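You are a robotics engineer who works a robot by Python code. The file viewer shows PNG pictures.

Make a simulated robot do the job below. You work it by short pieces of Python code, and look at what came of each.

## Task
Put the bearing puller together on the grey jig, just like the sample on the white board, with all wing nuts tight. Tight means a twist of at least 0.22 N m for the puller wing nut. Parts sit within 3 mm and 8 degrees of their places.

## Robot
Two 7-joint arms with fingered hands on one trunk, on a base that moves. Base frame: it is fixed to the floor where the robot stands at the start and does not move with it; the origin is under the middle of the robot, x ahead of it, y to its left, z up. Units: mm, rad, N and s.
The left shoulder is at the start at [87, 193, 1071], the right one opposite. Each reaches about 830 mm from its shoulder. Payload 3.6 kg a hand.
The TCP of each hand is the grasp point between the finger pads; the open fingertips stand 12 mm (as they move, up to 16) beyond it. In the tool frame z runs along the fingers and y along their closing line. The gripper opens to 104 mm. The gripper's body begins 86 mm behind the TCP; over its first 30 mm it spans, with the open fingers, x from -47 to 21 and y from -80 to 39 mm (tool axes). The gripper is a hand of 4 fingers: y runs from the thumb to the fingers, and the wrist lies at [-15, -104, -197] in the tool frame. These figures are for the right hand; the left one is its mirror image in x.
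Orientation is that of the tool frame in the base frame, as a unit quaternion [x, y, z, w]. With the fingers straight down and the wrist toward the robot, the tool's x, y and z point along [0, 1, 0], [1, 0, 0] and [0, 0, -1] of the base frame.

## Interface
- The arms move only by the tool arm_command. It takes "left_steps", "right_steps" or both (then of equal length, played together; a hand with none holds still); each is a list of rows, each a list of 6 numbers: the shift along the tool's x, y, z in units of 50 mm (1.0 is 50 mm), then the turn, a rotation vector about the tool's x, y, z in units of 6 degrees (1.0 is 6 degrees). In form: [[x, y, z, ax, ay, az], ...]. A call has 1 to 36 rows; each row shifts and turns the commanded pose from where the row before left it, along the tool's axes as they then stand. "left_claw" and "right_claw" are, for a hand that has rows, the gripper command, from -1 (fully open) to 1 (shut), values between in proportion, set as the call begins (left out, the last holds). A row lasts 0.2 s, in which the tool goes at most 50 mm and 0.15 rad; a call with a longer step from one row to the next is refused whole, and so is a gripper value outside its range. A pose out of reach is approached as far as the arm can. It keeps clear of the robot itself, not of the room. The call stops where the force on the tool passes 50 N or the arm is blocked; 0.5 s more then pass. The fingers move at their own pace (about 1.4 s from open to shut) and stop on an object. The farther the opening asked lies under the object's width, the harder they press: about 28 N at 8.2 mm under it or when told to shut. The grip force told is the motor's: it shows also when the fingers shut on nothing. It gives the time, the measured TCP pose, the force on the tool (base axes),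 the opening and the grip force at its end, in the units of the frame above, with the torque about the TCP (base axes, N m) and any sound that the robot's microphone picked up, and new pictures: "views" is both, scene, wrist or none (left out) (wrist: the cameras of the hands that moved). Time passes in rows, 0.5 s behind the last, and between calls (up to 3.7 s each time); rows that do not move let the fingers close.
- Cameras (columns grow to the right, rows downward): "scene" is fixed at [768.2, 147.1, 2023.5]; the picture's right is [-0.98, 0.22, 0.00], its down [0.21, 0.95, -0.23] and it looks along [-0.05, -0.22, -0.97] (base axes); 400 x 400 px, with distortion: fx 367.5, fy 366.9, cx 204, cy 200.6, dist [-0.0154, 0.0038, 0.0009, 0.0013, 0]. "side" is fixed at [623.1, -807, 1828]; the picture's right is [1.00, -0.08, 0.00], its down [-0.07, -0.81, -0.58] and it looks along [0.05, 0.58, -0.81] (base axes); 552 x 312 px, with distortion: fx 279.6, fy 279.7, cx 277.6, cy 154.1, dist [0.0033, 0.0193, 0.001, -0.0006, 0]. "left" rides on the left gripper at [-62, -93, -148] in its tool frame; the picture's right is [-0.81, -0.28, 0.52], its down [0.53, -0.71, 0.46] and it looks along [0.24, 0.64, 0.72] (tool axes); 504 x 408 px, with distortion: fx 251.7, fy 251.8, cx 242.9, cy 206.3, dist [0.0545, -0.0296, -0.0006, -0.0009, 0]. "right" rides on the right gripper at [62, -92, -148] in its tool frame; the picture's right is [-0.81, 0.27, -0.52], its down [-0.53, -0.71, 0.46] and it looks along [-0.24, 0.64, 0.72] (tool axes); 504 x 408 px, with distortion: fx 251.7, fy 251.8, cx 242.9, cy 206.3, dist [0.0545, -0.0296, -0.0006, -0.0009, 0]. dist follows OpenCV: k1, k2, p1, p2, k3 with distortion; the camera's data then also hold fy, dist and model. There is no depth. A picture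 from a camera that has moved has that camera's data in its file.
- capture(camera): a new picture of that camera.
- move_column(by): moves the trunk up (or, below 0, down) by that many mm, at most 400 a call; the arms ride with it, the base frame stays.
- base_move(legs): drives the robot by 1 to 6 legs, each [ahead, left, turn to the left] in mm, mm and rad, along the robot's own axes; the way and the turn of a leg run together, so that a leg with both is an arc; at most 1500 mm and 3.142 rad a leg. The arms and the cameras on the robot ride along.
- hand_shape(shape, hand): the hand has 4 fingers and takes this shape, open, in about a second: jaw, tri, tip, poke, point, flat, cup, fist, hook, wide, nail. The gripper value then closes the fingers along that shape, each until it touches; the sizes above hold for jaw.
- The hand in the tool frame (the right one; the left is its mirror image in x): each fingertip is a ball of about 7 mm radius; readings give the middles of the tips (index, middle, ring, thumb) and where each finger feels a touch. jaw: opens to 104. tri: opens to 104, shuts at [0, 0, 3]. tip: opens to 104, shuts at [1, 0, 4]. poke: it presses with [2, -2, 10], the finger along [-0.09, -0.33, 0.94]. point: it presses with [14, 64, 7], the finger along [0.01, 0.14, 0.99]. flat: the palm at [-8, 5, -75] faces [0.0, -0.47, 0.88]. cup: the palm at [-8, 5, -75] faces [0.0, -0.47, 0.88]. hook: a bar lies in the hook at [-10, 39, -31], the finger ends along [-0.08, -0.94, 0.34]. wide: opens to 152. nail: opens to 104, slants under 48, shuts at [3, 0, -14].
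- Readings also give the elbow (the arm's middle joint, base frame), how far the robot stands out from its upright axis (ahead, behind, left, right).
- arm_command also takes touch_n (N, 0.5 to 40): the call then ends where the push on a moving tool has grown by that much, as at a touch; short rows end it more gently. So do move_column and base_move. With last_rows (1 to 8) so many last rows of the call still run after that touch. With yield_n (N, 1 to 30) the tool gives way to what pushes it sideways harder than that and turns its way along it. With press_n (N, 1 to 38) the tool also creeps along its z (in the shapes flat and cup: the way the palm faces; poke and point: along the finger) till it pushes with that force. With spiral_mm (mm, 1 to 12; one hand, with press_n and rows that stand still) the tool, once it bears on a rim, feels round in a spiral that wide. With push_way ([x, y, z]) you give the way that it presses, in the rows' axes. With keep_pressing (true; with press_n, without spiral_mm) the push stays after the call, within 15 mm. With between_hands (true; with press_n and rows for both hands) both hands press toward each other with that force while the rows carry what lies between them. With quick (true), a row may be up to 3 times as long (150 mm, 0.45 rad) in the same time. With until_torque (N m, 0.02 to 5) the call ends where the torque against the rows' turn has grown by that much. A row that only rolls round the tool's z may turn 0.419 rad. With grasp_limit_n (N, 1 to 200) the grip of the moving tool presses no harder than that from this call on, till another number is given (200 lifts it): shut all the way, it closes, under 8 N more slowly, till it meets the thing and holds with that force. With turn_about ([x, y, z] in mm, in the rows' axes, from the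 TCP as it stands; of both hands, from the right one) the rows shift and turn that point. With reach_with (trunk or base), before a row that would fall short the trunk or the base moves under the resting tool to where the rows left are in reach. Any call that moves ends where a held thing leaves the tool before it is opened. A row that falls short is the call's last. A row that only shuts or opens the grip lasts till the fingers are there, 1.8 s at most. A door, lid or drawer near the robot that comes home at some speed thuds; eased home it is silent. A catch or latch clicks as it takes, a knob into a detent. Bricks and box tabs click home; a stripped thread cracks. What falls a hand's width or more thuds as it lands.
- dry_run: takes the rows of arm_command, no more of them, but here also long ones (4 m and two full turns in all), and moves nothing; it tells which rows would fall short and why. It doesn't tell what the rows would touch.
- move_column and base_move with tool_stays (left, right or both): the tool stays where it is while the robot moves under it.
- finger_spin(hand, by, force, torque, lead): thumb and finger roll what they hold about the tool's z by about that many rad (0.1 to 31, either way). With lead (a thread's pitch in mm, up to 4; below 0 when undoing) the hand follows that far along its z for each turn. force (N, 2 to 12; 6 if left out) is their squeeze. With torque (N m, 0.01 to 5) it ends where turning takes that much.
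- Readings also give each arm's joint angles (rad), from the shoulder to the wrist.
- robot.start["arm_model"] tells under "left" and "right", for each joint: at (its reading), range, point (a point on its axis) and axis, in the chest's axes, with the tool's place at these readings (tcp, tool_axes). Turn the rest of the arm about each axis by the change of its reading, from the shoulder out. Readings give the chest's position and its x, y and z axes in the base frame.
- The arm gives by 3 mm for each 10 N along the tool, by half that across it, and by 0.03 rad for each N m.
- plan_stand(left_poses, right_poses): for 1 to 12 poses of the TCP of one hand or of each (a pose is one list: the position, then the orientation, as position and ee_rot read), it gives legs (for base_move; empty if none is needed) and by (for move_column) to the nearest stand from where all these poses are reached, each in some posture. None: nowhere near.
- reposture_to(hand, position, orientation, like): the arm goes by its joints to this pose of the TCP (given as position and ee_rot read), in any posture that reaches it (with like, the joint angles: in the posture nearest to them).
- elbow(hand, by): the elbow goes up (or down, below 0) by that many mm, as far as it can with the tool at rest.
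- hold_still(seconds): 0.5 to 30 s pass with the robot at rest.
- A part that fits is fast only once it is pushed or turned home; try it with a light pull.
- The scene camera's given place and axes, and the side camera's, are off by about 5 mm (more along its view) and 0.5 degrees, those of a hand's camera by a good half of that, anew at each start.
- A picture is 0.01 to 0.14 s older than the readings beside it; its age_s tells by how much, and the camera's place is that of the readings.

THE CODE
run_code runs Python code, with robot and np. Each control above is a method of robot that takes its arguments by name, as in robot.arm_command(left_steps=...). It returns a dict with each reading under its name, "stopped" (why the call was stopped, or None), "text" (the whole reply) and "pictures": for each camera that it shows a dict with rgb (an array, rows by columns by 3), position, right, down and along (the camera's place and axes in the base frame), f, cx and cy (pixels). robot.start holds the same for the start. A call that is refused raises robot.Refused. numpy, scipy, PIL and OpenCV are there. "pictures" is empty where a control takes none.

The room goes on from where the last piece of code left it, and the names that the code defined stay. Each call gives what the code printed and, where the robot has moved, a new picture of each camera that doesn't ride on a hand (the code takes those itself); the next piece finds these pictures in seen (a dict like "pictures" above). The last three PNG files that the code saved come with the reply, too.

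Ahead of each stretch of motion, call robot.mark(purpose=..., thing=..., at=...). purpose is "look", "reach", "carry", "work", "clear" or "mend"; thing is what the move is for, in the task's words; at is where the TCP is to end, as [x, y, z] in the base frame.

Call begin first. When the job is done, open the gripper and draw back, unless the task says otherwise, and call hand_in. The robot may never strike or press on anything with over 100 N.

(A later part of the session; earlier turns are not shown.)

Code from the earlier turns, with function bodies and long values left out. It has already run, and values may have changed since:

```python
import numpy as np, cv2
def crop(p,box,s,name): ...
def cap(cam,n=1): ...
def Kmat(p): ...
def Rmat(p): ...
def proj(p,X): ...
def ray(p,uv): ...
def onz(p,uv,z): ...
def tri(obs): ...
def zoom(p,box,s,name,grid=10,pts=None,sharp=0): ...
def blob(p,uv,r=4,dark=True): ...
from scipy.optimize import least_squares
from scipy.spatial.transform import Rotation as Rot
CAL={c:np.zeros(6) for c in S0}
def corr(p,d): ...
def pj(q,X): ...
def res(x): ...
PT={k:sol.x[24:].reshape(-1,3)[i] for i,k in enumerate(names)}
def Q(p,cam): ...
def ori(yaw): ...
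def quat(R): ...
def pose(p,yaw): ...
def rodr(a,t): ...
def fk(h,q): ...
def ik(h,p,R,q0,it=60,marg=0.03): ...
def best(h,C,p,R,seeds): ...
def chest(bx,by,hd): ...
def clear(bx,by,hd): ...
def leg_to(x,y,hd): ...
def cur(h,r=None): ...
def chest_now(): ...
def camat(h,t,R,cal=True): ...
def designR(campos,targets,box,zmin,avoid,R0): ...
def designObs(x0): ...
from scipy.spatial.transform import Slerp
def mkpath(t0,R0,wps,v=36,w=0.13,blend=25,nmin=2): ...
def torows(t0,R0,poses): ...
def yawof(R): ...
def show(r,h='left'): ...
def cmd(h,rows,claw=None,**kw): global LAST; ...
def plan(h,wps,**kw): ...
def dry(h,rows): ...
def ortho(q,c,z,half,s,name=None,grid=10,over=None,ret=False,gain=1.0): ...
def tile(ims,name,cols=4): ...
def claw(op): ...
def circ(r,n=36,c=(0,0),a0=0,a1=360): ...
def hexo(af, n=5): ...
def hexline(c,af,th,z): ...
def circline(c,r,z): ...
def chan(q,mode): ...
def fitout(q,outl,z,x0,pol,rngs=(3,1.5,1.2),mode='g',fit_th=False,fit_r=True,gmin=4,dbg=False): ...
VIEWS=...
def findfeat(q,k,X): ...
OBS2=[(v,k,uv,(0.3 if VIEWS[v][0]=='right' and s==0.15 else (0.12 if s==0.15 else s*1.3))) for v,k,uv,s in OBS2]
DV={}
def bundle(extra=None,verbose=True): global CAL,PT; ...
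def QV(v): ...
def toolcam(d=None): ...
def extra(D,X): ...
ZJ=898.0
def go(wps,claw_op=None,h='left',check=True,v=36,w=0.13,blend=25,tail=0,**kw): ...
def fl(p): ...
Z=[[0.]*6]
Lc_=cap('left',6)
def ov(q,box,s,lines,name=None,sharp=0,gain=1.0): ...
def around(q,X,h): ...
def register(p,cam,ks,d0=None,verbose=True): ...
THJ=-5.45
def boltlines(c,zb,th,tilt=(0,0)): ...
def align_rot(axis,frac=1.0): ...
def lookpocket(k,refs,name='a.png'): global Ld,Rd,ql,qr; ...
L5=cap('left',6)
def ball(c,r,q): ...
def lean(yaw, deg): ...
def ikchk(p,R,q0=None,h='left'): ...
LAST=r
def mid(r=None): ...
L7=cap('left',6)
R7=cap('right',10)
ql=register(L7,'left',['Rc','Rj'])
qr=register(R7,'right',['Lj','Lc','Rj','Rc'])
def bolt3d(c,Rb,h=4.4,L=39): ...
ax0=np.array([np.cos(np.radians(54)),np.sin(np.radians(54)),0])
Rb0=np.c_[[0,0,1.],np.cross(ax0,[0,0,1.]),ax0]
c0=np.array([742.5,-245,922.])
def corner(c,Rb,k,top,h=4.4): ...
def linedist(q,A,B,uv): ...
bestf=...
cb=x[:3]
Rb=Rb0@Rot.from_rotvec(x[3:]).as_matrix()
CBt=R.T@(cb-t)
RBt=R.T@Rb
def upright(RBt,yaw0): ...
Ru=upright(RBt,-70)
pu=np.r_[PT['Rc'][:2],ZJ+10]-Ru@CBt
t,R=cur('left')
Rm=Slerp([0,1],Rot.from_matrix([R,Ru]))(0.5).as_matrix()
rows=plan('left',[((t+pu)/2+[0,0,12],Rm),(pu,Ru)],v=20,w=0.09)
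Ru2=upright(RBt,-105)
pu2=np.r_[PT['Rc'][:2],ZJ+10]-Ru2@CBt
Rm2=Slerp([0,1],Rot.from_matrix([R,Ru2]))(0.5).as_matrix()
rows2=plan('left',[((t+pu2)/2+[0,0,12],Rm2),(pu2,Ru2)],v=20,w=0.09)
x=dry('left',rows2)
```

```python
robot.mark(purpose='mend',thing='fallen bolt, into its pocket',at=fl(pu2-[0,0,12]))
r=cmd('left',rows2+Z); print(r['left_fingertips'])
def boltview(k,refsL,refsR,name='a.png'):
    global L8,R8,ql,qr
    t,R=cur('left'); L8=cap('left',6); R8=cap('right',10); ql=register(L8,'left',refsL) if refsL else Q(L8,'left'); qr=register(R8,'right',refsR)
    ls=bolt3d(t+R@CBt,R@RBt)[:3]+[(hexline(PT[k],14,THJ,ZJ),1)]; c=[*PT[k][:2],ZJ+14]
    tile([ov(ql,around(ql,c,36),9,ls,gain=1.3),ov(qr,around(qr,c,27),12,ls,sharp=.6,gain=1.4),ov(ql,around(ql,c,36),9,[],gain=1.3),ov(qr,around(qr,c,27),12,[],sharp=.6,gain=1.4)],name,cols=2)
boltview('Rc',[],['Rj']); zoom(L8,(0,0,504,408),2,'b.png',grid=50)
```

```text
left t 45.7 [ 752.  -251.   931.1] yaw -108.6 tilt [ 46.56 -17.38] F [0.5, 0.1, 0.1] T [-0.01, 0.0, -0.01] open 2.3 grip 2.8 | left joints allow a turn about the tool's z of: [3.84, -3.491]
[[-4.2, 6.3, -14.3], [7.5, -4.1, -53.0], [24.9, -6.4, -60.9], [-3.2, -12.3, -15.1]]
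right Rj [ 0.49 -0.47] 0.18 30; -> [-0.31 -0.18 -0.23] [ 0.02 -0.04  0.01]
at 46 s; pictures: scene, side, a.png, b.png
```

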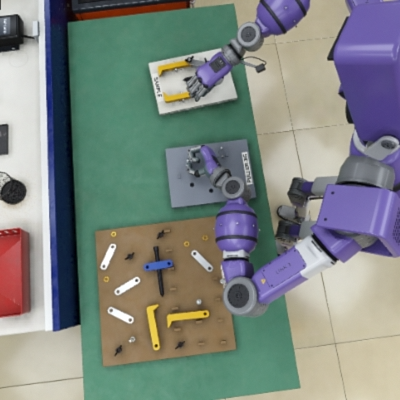

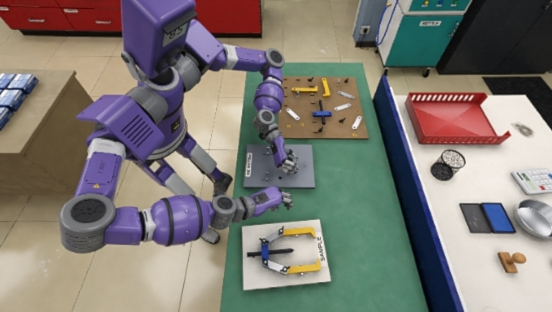

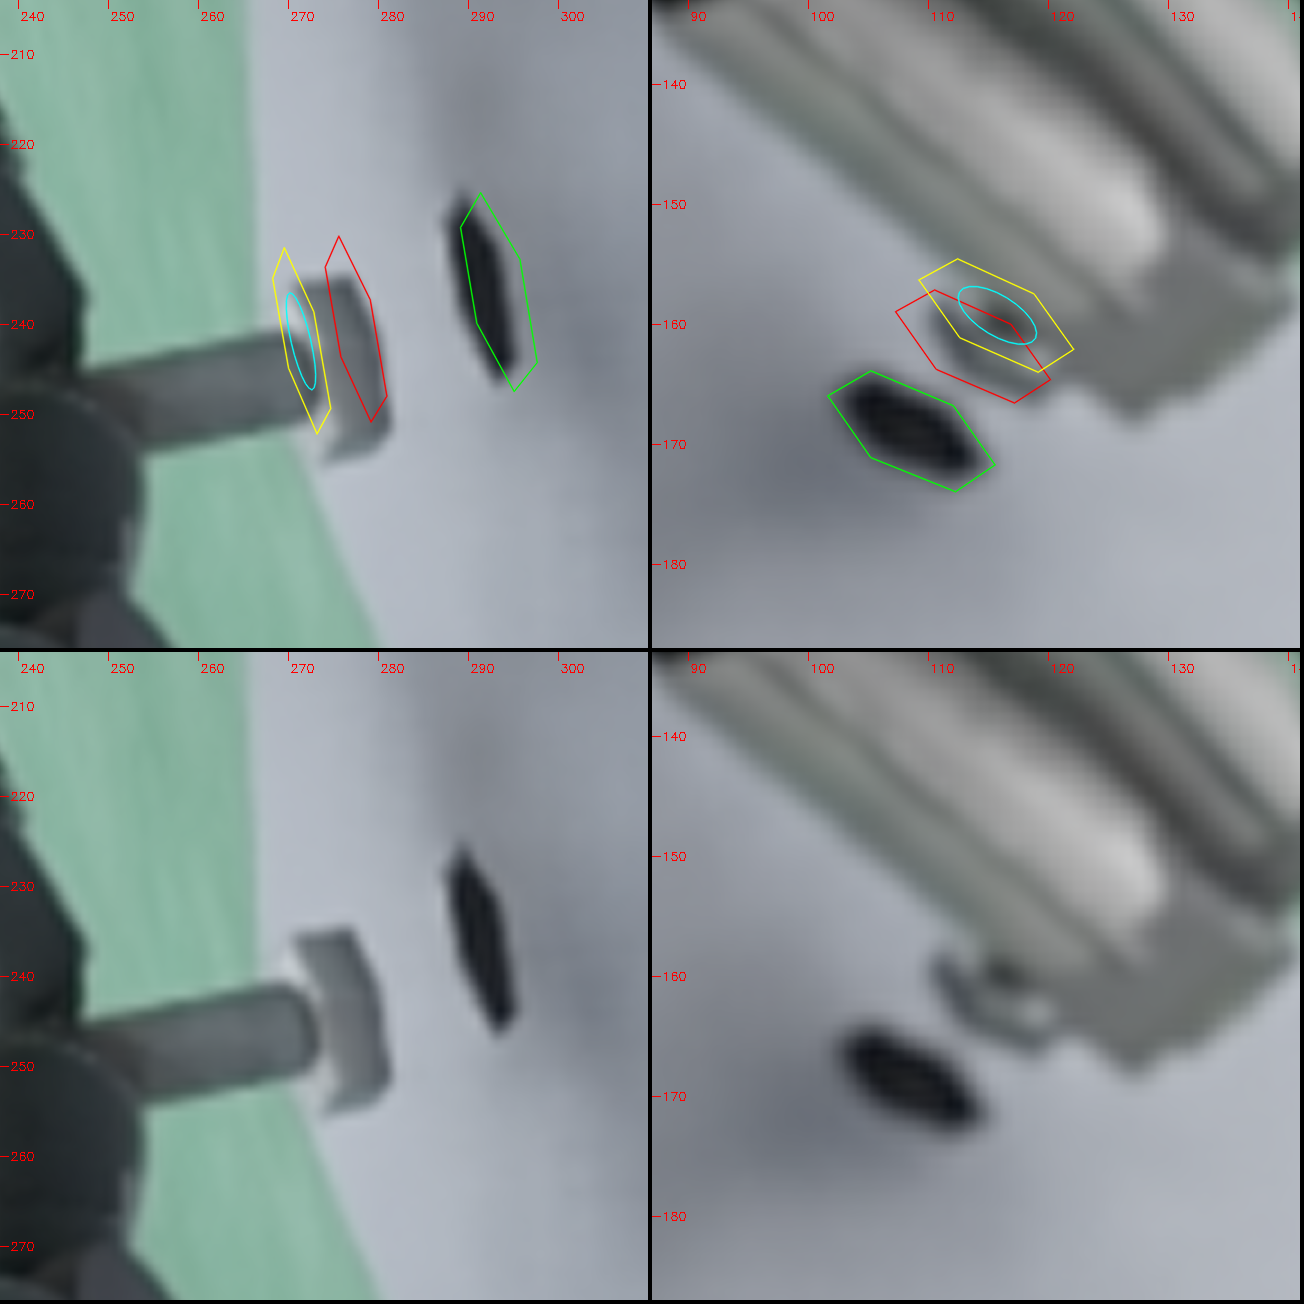

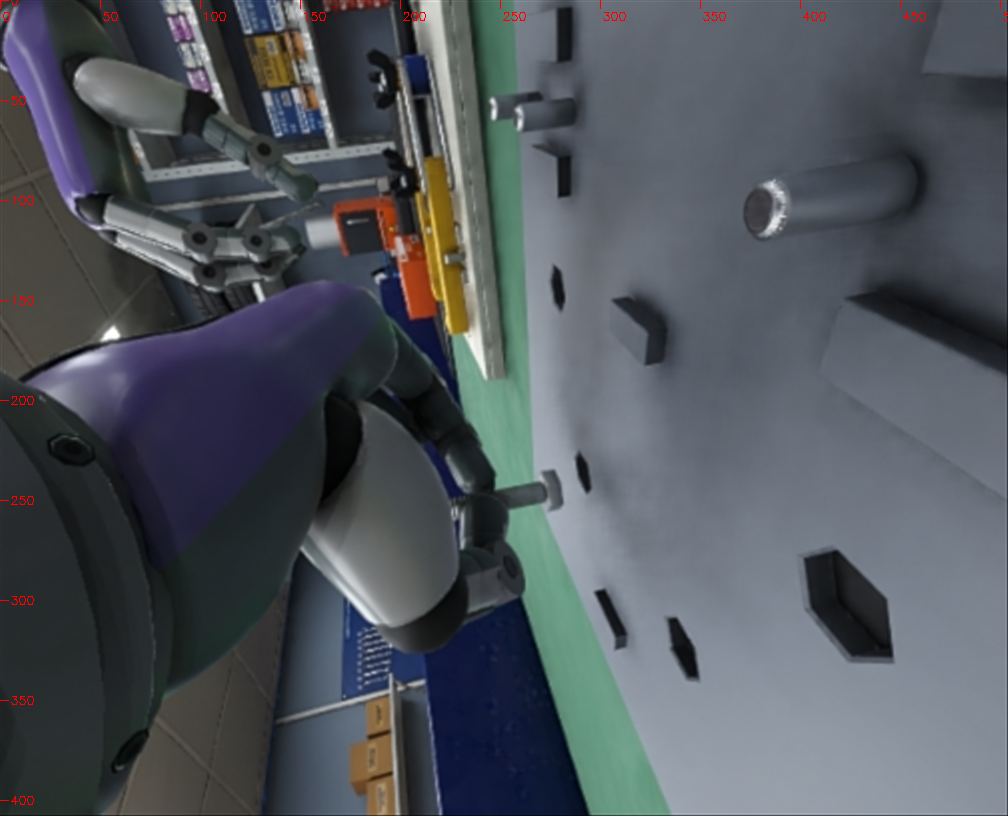

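```python
def darkc(q,X,r):
    g=chan(q,'g'); u,v=pj(q,np.array(X))[0]; x0,y0=int(u-r[0]),int(v-r[1]); pa=g[y0:int(v+r[1])+1,x0:int(u+r[0])+1]
    bg=np.percentile(pa,75); lo=np.percentile(pa,5); w=np.clip((bg-pa)/(bg-lo)*2-0.5,0,1); yy,xx=np.mgrid[:pa.shape[0],:pa.shape[1]]
    return np.array([x0+(w*xx).sum()/w.sum(),y0+(w*yy).sum()/w.sum()])
def polyc(uv):
    x,y=uv[:-1].T; x2,y2=uv[1:].T; a=x*y2-x2*y; return np.array([((x+x2)*a).sum(),((y+y2)*a).sum()])/(3*a.sum())
def reg_blobs(p,cam,spec):
    q=Q(p,cam); U={k:darkc(q,PT[k],r) for k,r in spec.items()}
    s=least_squares(lambda d:np.r_[np.concatenate([(polyc(pj(corr(p,CAL[cam]+d),hexline(PT[k],14,THJ,ZJ)))-U[k])/(0.2 if k!='Lj' else 0.6) for k in U]),d[:3]/1.0,d[3:]/0.003],np.zeros(6),x_scale=[1,1,1,.003,.003,.003])
    print(s.x[:3].round(2),np.degrees(s.x[3:]).round(2),s.fun[:2*len(U)].round(1)); return corr(p,CAL[cam]+s.x)
ql=reg_blobs(L8,'left',{'Rc':(8,15),'Rj':(9,17),'Lc':(12,21),'Lj':(30,36)})
ls=[(hexline(PT['Lj'],14,THJ,ZJ),1),(hexline(PT['Lj'],13.6,THJ,ZJ-4),0)]
tile([ov(ql,(390,265,460,340),9,ls,gain=1.8),ov(ql,(390,265,460,340),9,[],gain=2.2),ov(ql,(255,222,300,262),15,[(hexline(PT['Rc'],14,THJ,ZJ),1)],sharp=.8)],'a.png',cols=3)
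```

```text
[ 1.12  0.37 -0.04] [0.   0.02 0.  ] [-0.3  0.1  0.2  0.1  0.1 -0.3  0.2  0.3]
at 46 s; pictures: none, as the robot has not moved
```

```python
tile([ov(ql,(390,265,460,340),8,ls,gain=1.8),ov(ql,(390,265,460,340),8,[],gain=2.2),ov(ql,(255,222,300,262),13,[(hexline(PT['Rc'],14,THJ,ZJ),1)],sharp=.8)],'d1.png',cols=3)
```

```text
at 46 s; pictures: d1.png
```

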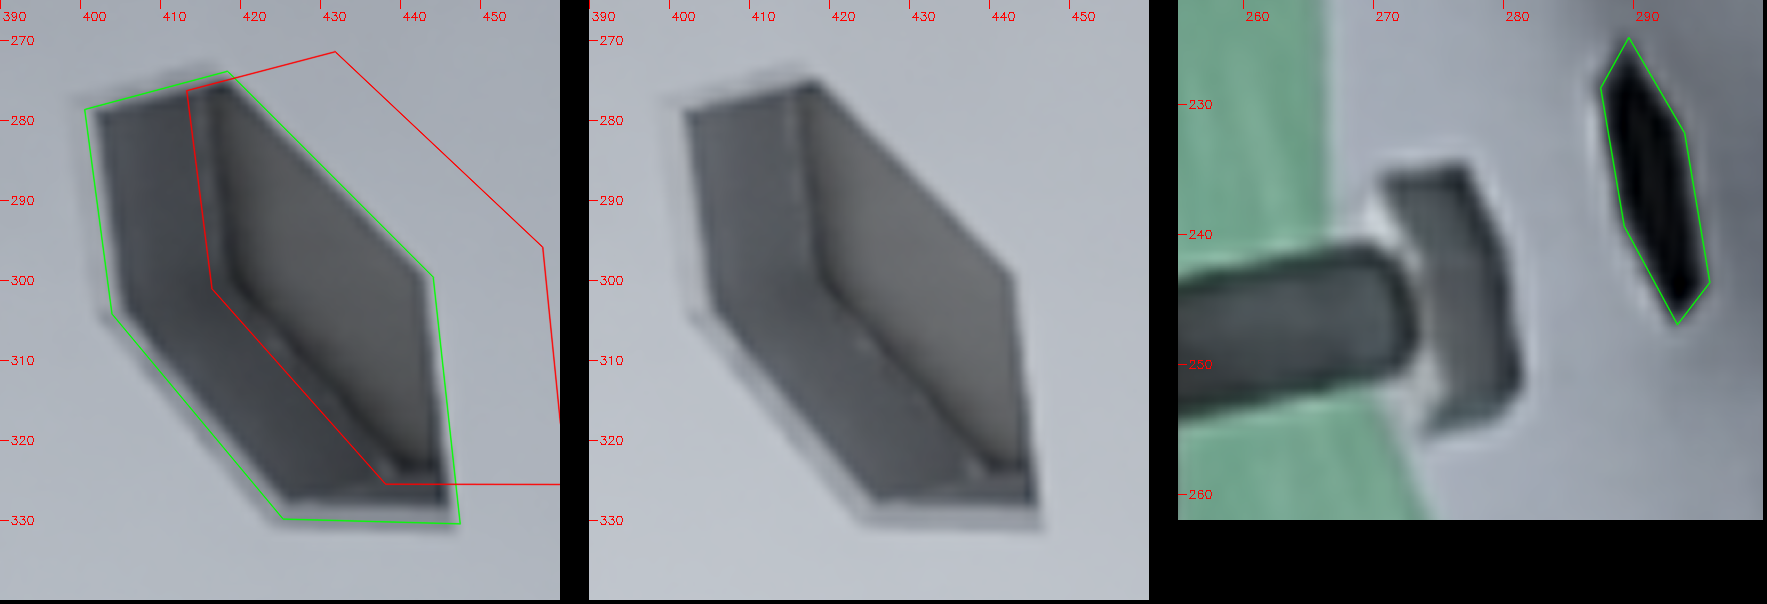

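```python
t,R=cur('left'); qr=register(R8,'right',['Rj','Rc'])
c0=t+R@CBt; Rb0=R@RBt
cu=np.array([pj(ql,corner(c0,Rb0,k,0))[0] for k in range(6)]); print(cu.round(1))
mu=cu.mean(0)
tgt=[(277.3,234.3),(280.2,241.7),(281.5,251.5),(279,254.3)]; tgt2=[(270.3,235.5),None,None,(273.3,255.6)]
ks=[int(np.argmin(np.linalg.norm(cu+[0.8,3.8]-u,axis=1))) for u in tgt]; print(ks)
def f(x):
    Rb=Rb0@Rot.from_rotvec(x[3:6]).as_matrix(); c=x[:3]; r=[]; h=x[6]; sc_=x[7]
    cn=lambda k,tp:c+Rb@[sc_*np.cos(k*np.pi/3),sc_*np.sin(k*np.pi/3),h*tp]
    for k,u,u2 in zip(ks,tgt,tgt2):
        r+=list((pj(ql,cn(k,0))[0]-u)/0.5)
        if u2: r+=list((pj(ql,cn(k,1))[0]-u2)/0.5)
    r+=list((pj(qr,c+Rb[:,2]*h)[0]-(116.2,159.6))/0.8)
    r+=[linedist(ql,c,c+Rb[:,2]*30,(255,248.9))/0.2,linedist(ql,c,c+Rb[:,2]*30,(269.7,246.0))/0.2]
    pm=t+R@(mid()+[1,0,3]); d=pm-c; r+=list((d-(d@Rb[:,2])*Rb[:,2])/1.5); r+=[(h-4.4)/.3,(sc_-7.4)/.15]
    return np.array(r)
s=least_squares(f,np.r_[c0,0,0,0,4.4,7.4]); x=s.x; cb=x[:3]; Rb=Rb0@Rot.from_rotvec(x[3:6]).as_matrix()
sdv=np.sqrt(np.diag(np.linalg.inv(s.jac.T@s.jac)))
print(s.cost,'rel',(cb-PT['Rc']).round(2),'axis',Rb[:,2].round(3),'hex err',((np.degrees(np.arctan2(Rb[1,0],Rb[0,0]))-THJ)%60-30).round(1),x[6:],sdv.round(2))
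ls=bolt3d(cb,Rb)[:4]+[(hexline(PT['Rc'],14,THJ,ZJ),1)]
tile([ov(ql,(245,222,300,262),13,ls,sharp=.5),ov(qr,(98,145,130,177),16,ls,sharp=.8,gain=1.2)],'d2.png')
```

```text
right Rj [ 0.49 -0.47] 0.18 30; right Rc [ 0.82 -0.16] 0.21 30; -> [-0.37 -0.21 -0.12] [-0.01 -0.05  0.01]
[[277.3 236.7]
 [273.9 229.7]
 [272.4 233.1]
 [274.2 243.1]
 [277.5 250.3]
 [279.2 247.4]]
[1, 0, 5, 4]
2.8408702005843556 rel [ 3.53  1.59 10.73] axis [-0.049  0.019  0.999] hex err -2.0 [4.46987949 7.32966481] [0.55 0.63 0.23 0.02 0.04 0.04 0.22 0.12]
at 46 s; pictures: d2.png
```

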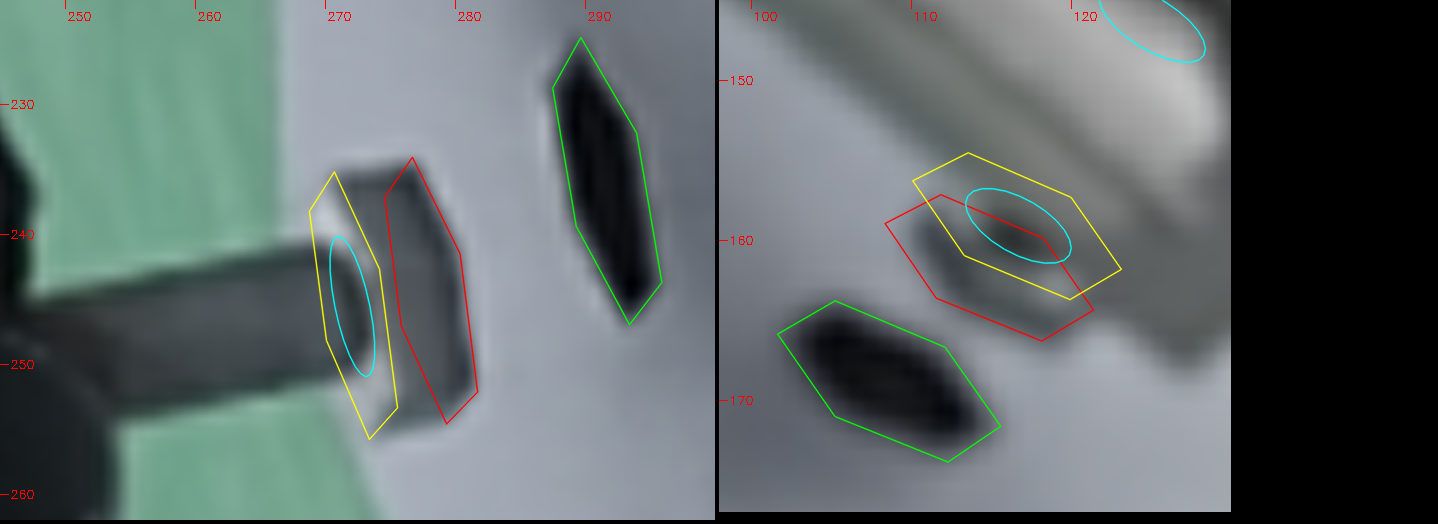

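```python
cb=cb+[0.3,-0.3,0]; CBt=R.T@(cb-t); RBt=R.T@Rb
Ru=upright(RBt,-108); pu=np.r_[PT['Rc'][:2],ZJ+2.5]-Ru@CBt
go([(pu,Ru)],v=4,w=0.03,tail=2); print((cur('left')[0]-pu).round(1),LAST['left_fingertips'])
def lowview():
    global L8,R8,ql,qr
    t,R=cur('left'); L8=cap('left',6); R8=cap('right',10); ql=reg_blobs(L8,'left',{'Rj':(9,17),'Lc':(12,21),'Lj':(30,36)}); qr=register(R8,'right',['Rj'])
    ls=[(hexline(PT['Rc'],14,THJ,ZJ),1)]; c=[*PT['Rc'][:2],ZJ+6]; ls2=ls+bolt3d(t+R@CBt,R@RBt)[:2]
    tile([ov(ql,around(ql,c,22),14,ls2,sharp=.5),ov(qr,around(qr,c,17),18,ls2,sharp=.8,gain=1.2),ov(ql,around(ql,c,22),14,[],sharp=.5),ov(qr,around(qr,c,17),18,[],sharp=.8,gain=1.2)],'a.png',cols=2)
    print('model rel',(t+R@CBt-PT['Rc']).round(2))
lowview()
```

```text
left t 47.0 [ 749.6 -252.9  923.8] yaw -106.3 tilt [ 45.61 -15.  ] F [-0.6, 0.7, -0.1] T [-0.01, 0.02, 0.04] open 2.3 grip 2.8 | left joints allow a turn about the tool's z of: [3.84, -3.491]
[ 0.1 -0.5  1.4] [[-4.2, 6.3, -14.3], [7.5, -4.1, -53.0], [24.9, -6.4, -60.9], [-3.2, -12.3, -15.1]]
[-0.18  0.93  0.19] [-0.09  0.09 -0.04] [-0.  -0.1  0.4  0.2 -0.7 -0.1]
right Rj [ 0.53 -0.39] 0.11 30; -> [-0.31 -0.14 -0.22] [ 0.01 -0.04  0.01]
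model rel [-0.01 -0.44  3.99]
at 47 s; pictures: scene, side, a.png
```

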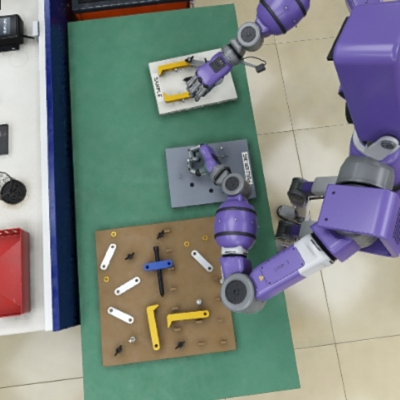

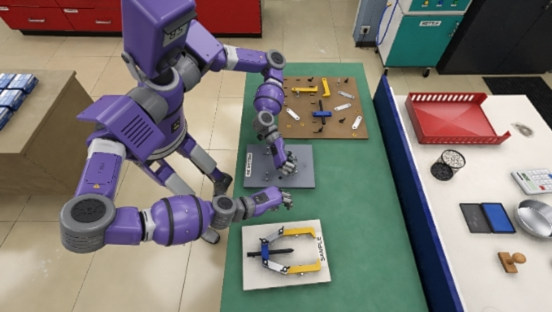

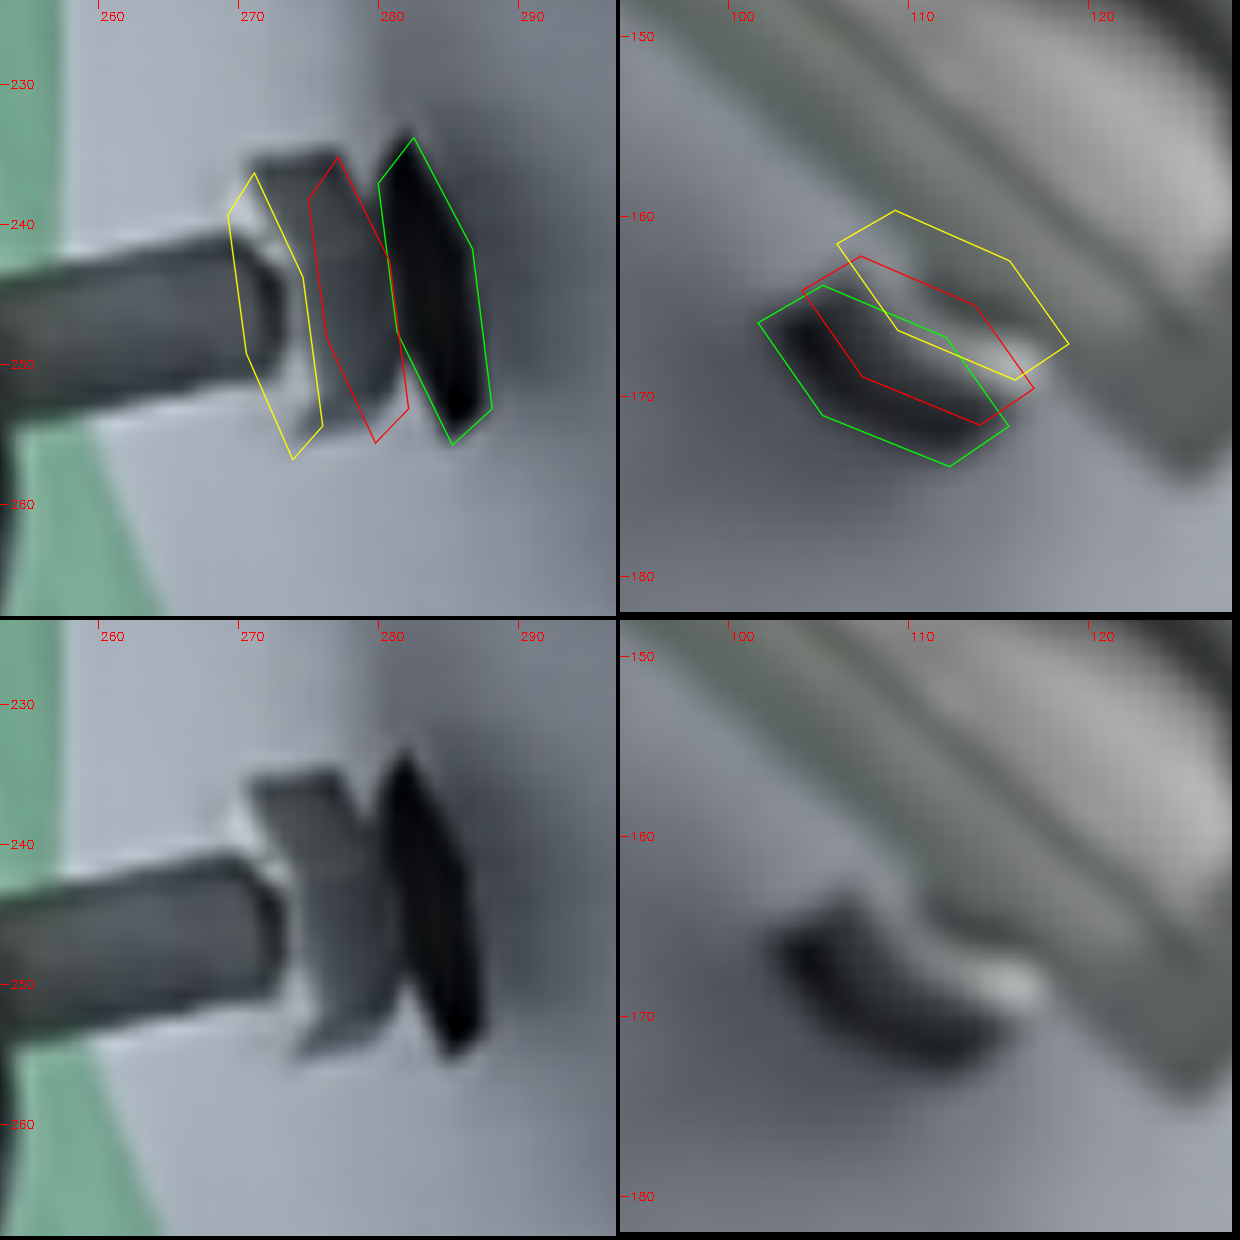

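```python
t,R=cur('left'); d=np.array([0.4,0.7,0])
poses=[(t+d-[0,0,k],R) for k in (0.5,1.5,2.5,3.5,4.5,5.5,6.5,7.5,8.3)]
r=cmd('left',torows(t,R,poses),touch_n=1.5); print(r['left_fingertips'],'moved',(cur('left')[0]-t).round(1))
lowview()
```

```text
left t 49.5 [ 748.4 -251.7  915. ] yaw -106.4 tilt [ 45.42 -15.13] F [0.3, 0.4, -0.3] T [0.03, 0.02, 0.03] open 1.6 grip 3.2 | left joints allow a turn about the tool's z of: [3.84, -3.491] / stopped in row 9 (left hand): the force on the tool changed by as much as was asked; the commanded pose now lies on the row's line, as far along as the tool got
[[-5.0, 5.5, -13.4], [7.5, -4.1, -53.0], [24.9, -6.4, -60.9], [-3.2, -12.3, -15.1]] moved [-1.2  1.2 -8.8]
[-0.38  0.63  0.34] [0.02 0.03 0.  ] [ 0.  -0.   0.2 -0.1 -0.3  0.3]
right Rj [ 0.46 -0.31] 0.1 30; -> [-0.26 -0.11 -0.19] [ 0.01 -0.03  0.  ]
model rel [-1.29  0.78 -4.78]
at 49 s; pictures: scene, side, a.png
```

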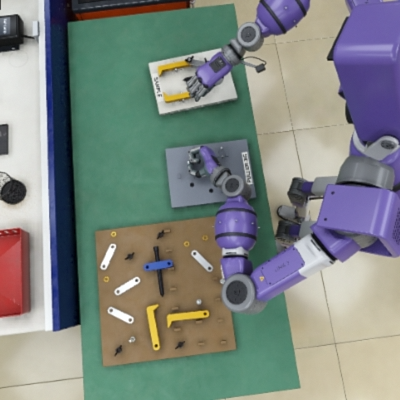

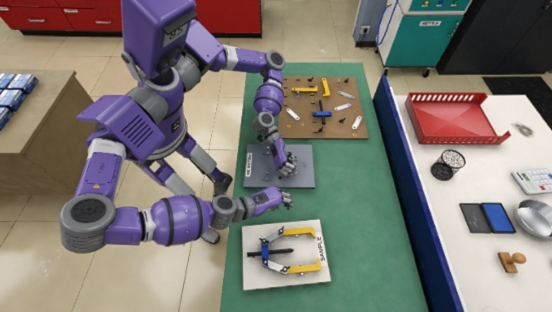

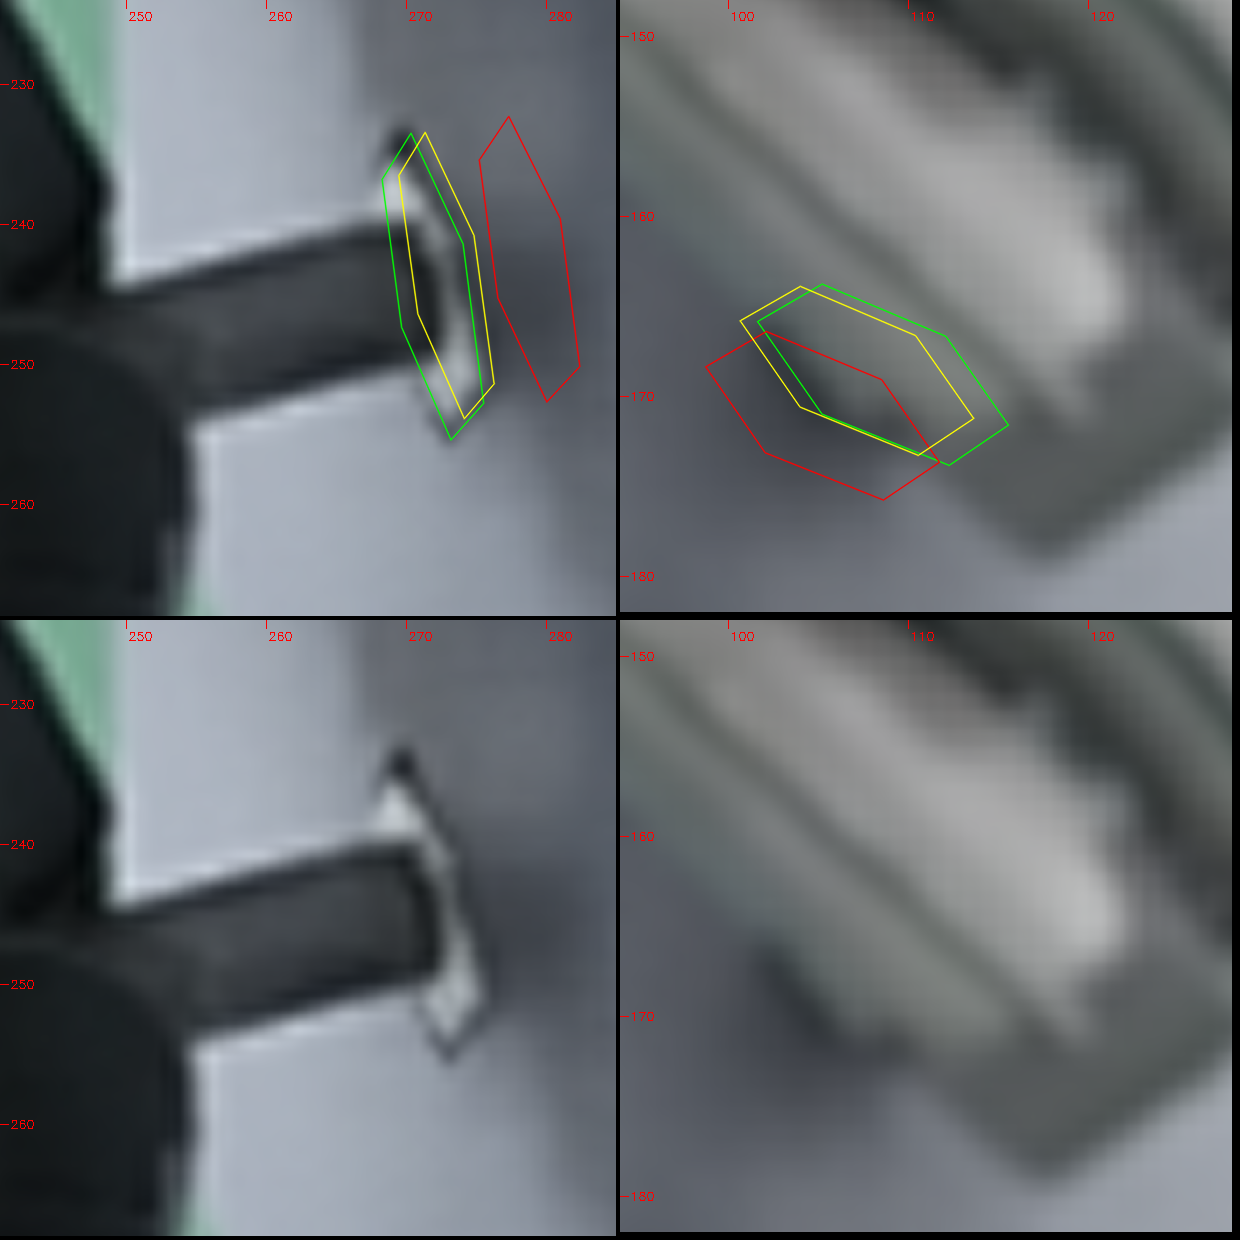

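```python
Bobs={'B2':[('scene0',(222,280.8)),('left0',(287.3,190.2)),('right0',(69,83.3))],'B3':[('scene0',(198.5,301.2)),('left0',(255,175)),('right0',(77,54.5))],'B4':[('scene0',(132,338.7)),('left0',(212.4,138.7)),('right0',(110.3,11.8))]}
BP={k:np.mean([onz(QV(v),u,896)[0] for v,u in o],0)[:2] for k,o in Bobs.items()}; print(BP)
t,R=cur('left'); robot.mark(purpose='clear',thing='first bolt',at=fl(t+[0,0,50]))
r=cmd('left',Z*2,claw=claw(26))
NM=np.array([-3.3,-1.6,-14.8])
R2_=ori(-80); tg=np.r_[BP['B2'],958]-R2_@NM
robot.mark(purpose='reach',thing='second bolt',at=fl(tg-[0,0,35]))
Rm=Slerp([0,1],Rot.from_matrix([R,R2_]))
go([(t+[-8,3,35],R),(np.array([735,-150,985]),Rm(0.5).as_matrix()),(tg+[0,-20,15],R2_),(tg,R2_)],v=34,blend=20)
La=cap('left',6); Ra=cap('right',8); zoom(La,(0,0,504,408),2,'a.png',grid=50); qr=Q(Ra,'right')
ov(qr,(60,100,160,200),8,[(np.array([[*PT['Rc'][:2],898],[*PT['Rc'][:2],933]]),0)],'b.png',sharp=.6)
```

```text
{'B2': array([721.77326874, 135.13696913]), 'B3': array([804.29379773, 177.64911979]), 'B4': array([1014.97298661,  238.65866588])}
left t 50.9 [ 748.4 -251.9  915.2] yaw -106.4 tilt [ 45.57 -15.15] F [0.1, -0.2, -0.3] T [0.0, -0.01, -0.04] open 25.7 grip 0.0 | left joints allow a turn about the tool's z of: [3.84, -3.491]
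left t 54.2 [722.3 135.  941.6] yaw -79.8 tilt [ 0.15 -0.45] F [-0.7, 0.5, -1.0] T [-0.01, 0.03, 0.0] open 26.6 grip 0.1 | left joints allow a turn about the tool's z of: [2.793, -0.524]
at 54 s; pictures: scene, side, a.png, b.png
```

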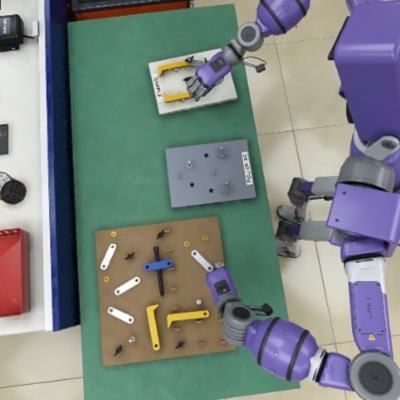

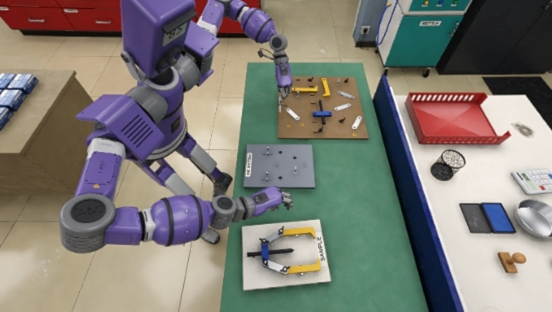

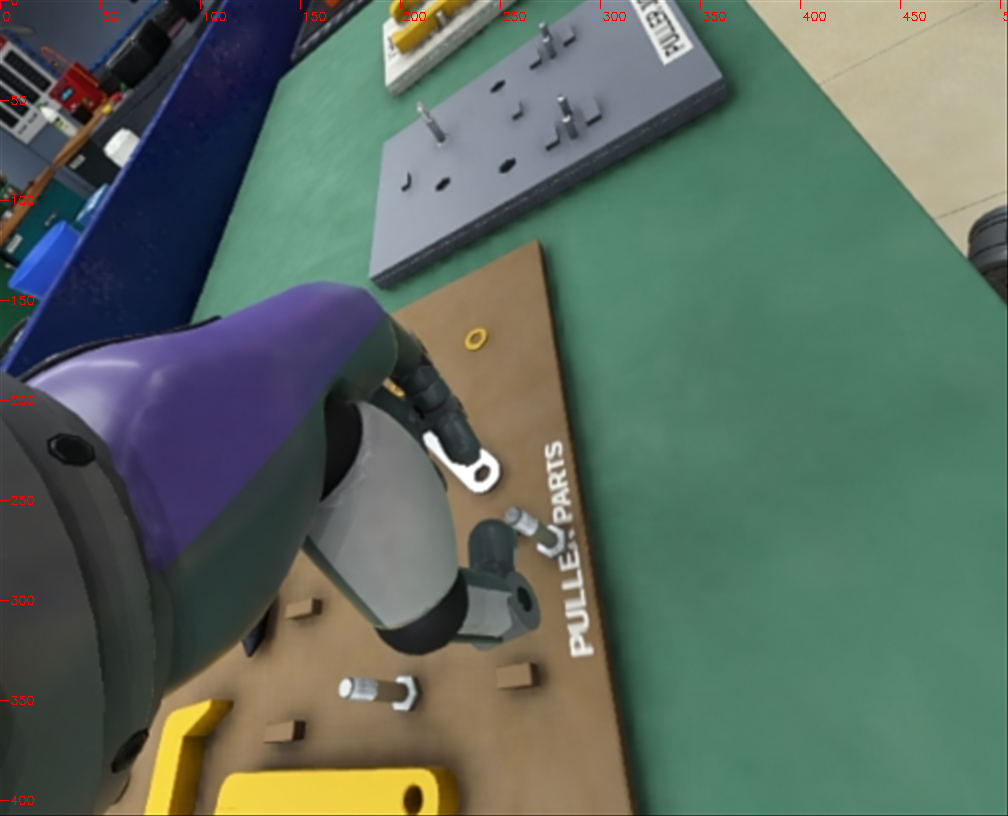

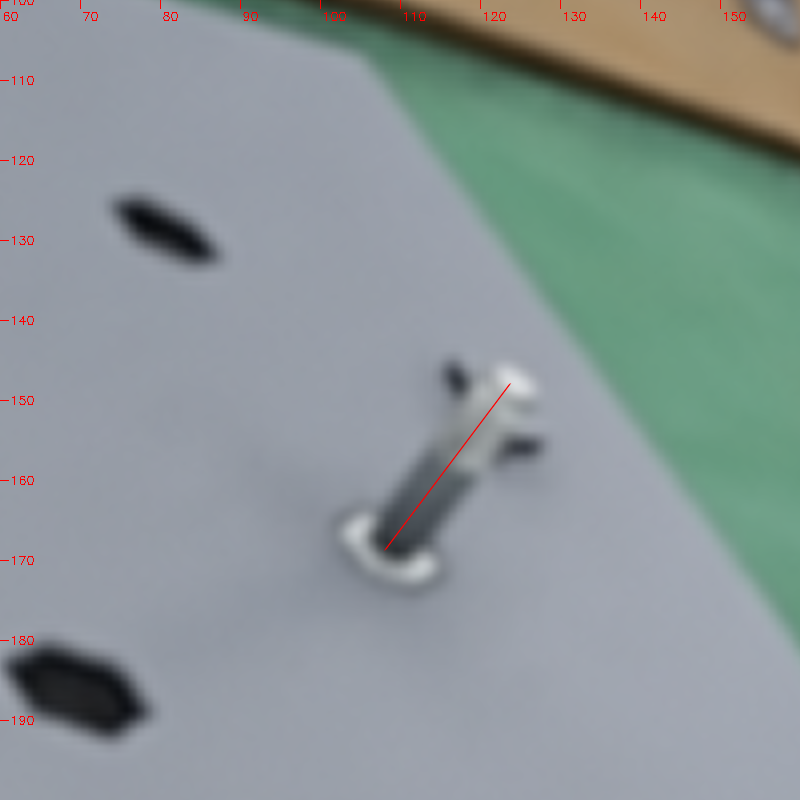

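```python
def addview(name,cam,p,ks,sig=0.12):
    VIEWS[name]=(cam,p); q=Q(p,cam)
    for k in ks:
        f=findfeat(q,k,PT[k])
        if f is not None and f['rms']<0.35: OBS2.append((name,k,pj(q,np.r_[f['xy'],PT[k][2]])[0],sig)); print(name,k,(f['xy']-PT[k][:2]).round(1),round(f['rms'],2),end='; ')
    print()
addview('Lc_','left',Lc_,['Rj']); addview('L5','left',L5,['Rj']); addview('L7','left',L7,['Rc','Rj']); addview('La2','left',La,['W1','S1b','J1','Lj','Lc','Rj'])
VIEWS['L8']=('left',L8)
for k,rr in {'Rj':(9,17),'Lc':(12,21),'Lj':(30,36)}.items():
    OBS2.append(('L8',k,pj(ql,PT[k])[0],0.2 if k!='Lj' else .5))
bundle(extra,verbose=False); print({v:DV[v][:3].round(1).tolist() for v in DV})
ZJ=PT['Lj'][2]; ZB=ZJ-6; print(ZJ)
def fitbolt(q,xy,zb):
    fs=[fitout(q,hexo(13),zb+4.4,(xy[0],xy[1],th0),-1,rngs=(2.5,1.5,1,1),mode='b',fit_th=True,gmin=10) for th0 in (0,15,30,45)]
    fs=[f for f in fs if f]; f=min(fs,key=lambda f:f['rms']/f['n']**2); f['th']%=60
    g=fitout(q,circ(2.9),zb+39.3,f['xy'],-1,rngs=(1.5,1,1),mode='b',gmin=5)
    print('head',f['xy'].round(2),'hex',round(f['th'],1),'rms',round(f['rms'],2),f['n'],[round(a['th']%60,1) for a in fs],'tip',None if g is None else g['xy'].round(2)); return f
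def boltlines(c,zb,th): return [(hexline(c,13,th,zb),0),(hexline(c,13,th,zb+4.4),2),(circline(np.array(c),3,zb+39.3),3)]
q=QV('La2'); f2=fitbolt(q,BP['B2'],ZB); f3=fitbolt(q,BP['B3'],ZB)
tile([ov(q,around(q,[*f['xy'],ZB+15],26),11,boltlines(f['xy'],ZB,f['th'])) for f in (f2,f3)],'d1.png')
```

```text
Lc_ Rj [ 0.3 -1. ] 0.1; 
L5 Rj [-0.3 -0.5] 0.07; 
L7 Rc [-0.3 -0.6] 0.14; L7 Rj [ 0.1 -0.4] 0.09; 
La2 W1 [0.1 1.4] 0.14; La2 S1b [-0.4  0.9] 0.12; La2 J1 [-1.4  0.3] 0.06; La2 Lj [0.9 1.1] 0.23; La2 Lc [1.  0.9] 0.21; 
scene [-2.2 -1.3 -5.5] [ 0.3  -0.45  0.26] +- [3.2 2.9 1.7]
side [-0.3  0.8 -1.8] [-0.43  0.22  0.22] +- [2.5 2.6 2.8]
left [-2.2 -0.3 -2.2] [-0.11  0.4   0.12] +- [0.5 0.4 0.7]
right [-1.9 -3.5  1.7] [ 0.2  -0.15  0.19] +- [0.9 0.9 1. ]
rms 0.48 Lj sd [0.39 0.48 0.61]
{'G1': [825.8, -120.8, 897.5], 'G2': [557.6, -94.4, 897.4], 'G3': [538.7, -293.1, 897.4], 'G4': [805.9, -318.7, 897.4], 'J1': [794.4, 215.5, 903.9], 'J2': [951.6, 270.9, 903.9], 'Lc': [747.4, -180.0, 897.5], 'Lj': [692.2, -147.6, 897.4], 'Rc': [741.1, -245.7, 897.4], 'Rj': [680.8, -267.1, 897.4], 'S1a': [786.4, 35.5, 894.1], 'S1b': [751.6, 89.3, 894.1], 'S2a': [975.4, 76.4, 894.1], 'S2b': [1036.1, 96.6, 894.1], 'S3a': [1029.3, -39.7, 894.1], 'S3b': [1065.5, 13.1, 894.1], 'S4a': [1065.6, 145.7, 894.2], 'S4b': [1014.6, 184.3, 894.1], 'T1': [689.2, -63.4, 888.5], 'T2': [1076.7, -100.9, 888.5], 'T3': [1115.2, 295.2, 888.5], 'T4': [727.9, 332.8, 888.5], 'W1': [743.9, -5.3, 891.8], 'W2': [804.1, 1.1, 891.8], 'W3': [1021.0, -79.0, 891.8], 'W4': [1065.6, 52.1, 891.8], 'Xa': [869.0, 48.6, 904.0], 'Xb': [934.9, 44.8, 904.1]}
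[('S1a', 'S1b', np.float64(64.03)), ('S2a', 'S2b', np.float64(63.99)), ('S3a', 'S3b', np.float64(64.01)), ('S4a', 'S4b', np.float64(64.02)), ('Xa', 'Xb', np.float64(66.03)), ('Lc', 'Rc', np.float64(66.01)), ('Lj', 'Lc', np.float64(64.01)), ('Rj', 'Rc', np.float64(63.96)), ('Lj', 'Rj', np.float64(120.02)), ('G1', 'G2', np.float64(269.42)), ('G2', 'G3', np.float64(199.57))]
{'left0': [0.3, 0.0, 0.3], 'right0': [0.0, 0.3, -0.1], 'L1': [0.1, 0.6, 0.7], 'L2': [-0.3, -0.4, -0.3], 'L3': [0.4, -0.1, 0.1], 'R1': [0.1, -0.1, 0.1], 'R2': [0.1, -0.4, 0.1], 'R4': [-0.4, -0.1, -0.1], 'Lc_': [0.1, 0.5, -0.2], 'L5': [-0.1, -0.0, 0.0], 'L7': [-0.3, 0.0, -0.6], 'La2': [-0.2, -0.4, -0.5], 'L8': [0.1, 0.0, 0.4]}
897.4416124999989
head [722.2  135.76] hex 46.9 rms 0.12 25 [np.float64(47.1), np.float64(38.2), np.float64(46.9), np.float64(47.0)] tip [722.3  135.53]
head [804.31 178.27] hex 18.9 rms 0.06 23 [np.float64(18.9), np.float64(18.9), np.float64(18.9), np.float64(19.4)] tip [804.58 178.17]
at 54 s; pictures: d1.png
```

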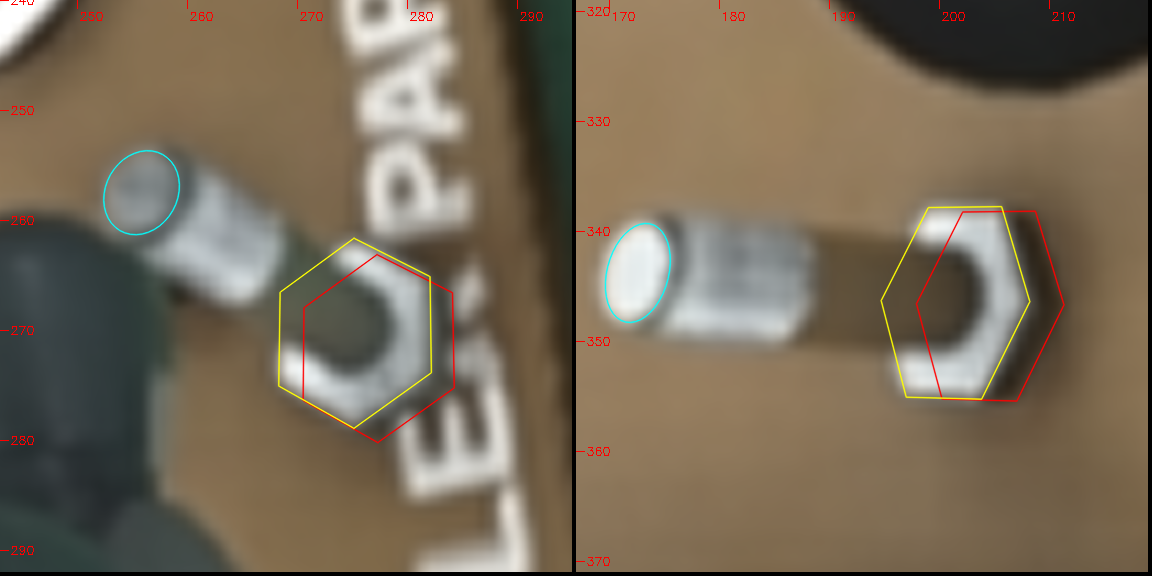

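```python
ZB=891.3
def intool(X,q,cam='left'):
    """a point measured with camera q, in the tool frame"""
    tc=toolcam(); Rq=np.array([q['right'],q['down'],q['along']]); Rt=np.array([tc['right'],tc['down'],tc['along']])
    return tc['position']+Rt.T@(Rq@(np.array(X,float)-q['position']))
def toolpose(q):
    tc=toolcam(); Rq=np.array([q['right'],q['down'],q['along']]); Rt=np.array([tc['right'],tc['down'],tc['along']])
    R=Rq.T@Rt; return q['position']-R@tc['position'],R
print(LAST['left_fingertips'],toolpose(q)[0].round(1),cur('left')[0])
NM=np.array([-3.4,-1.6,-14.8])
def rel_go(q,wps,claw_op=None,**kw):
    """way points given in the frame of picture q; the hand has not moved since"""
    tq,Rq=toolpose(q); t,R=cur('left')
    return go([(p+(t-tq),Rw) for p,Rw in wps],claw_op,**kw)
R=ori(-80); tg=np.r_[f2['xy'],921]-R@NM
robot.mark(purpose='reach',thing='second bolt',at=fl(tg))
rel_go(q,[(tg,R)],20,v=12,tail=1); print(LAST['left_fingertips'])
La=cap('left',4); q=Q(La,'left'); f=fitbolt(q,f2['xy'],ZB); print('bolt in tool',intool([*f['xy'],921],q).round(1),'mid',mid())
ov(q,(210,210,290,290),8,boltlines(f['xy'],ZB,f['th']),'d2.png')
```

```text
[[-1.3, 20.1, -13.3], [9.1, -3.5, -47.0], [25.9, -6.9, -55.1], [-2.1, -21.3, -15.7]] [723.7 136.6 943.3] [722.3 135.  941.6]
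left t 55.8 [727.2 133.3 903.3] yaw -79.7 tilt [0.1  0.12] F [-0.1, -0.4, 0.9] T [0.02, 0.01, 0.0] open 19.1 grip 0.0 | left joints allow a turn about the tool's z of: [2.793, -0.349]
[[-2.9, 17.0, -13.1], [8.3, -3.9, -46.8], [25.0, -7.6, -55.7], [-1.4, -17.4, -15.8]]
head [722.12 135.14] hex 48.6 rms 0.14 20 [np.float64(48.7), np.float64(48.7), np.float64(48.6), np.float64(48.7)] tip [721.83 134.36]
bolt in tool [ -5.5  -2.1 -15.9] mid [ -2.15  -0.2  -14.45]
at 56 s; pictures: scene, side, d2.png
```

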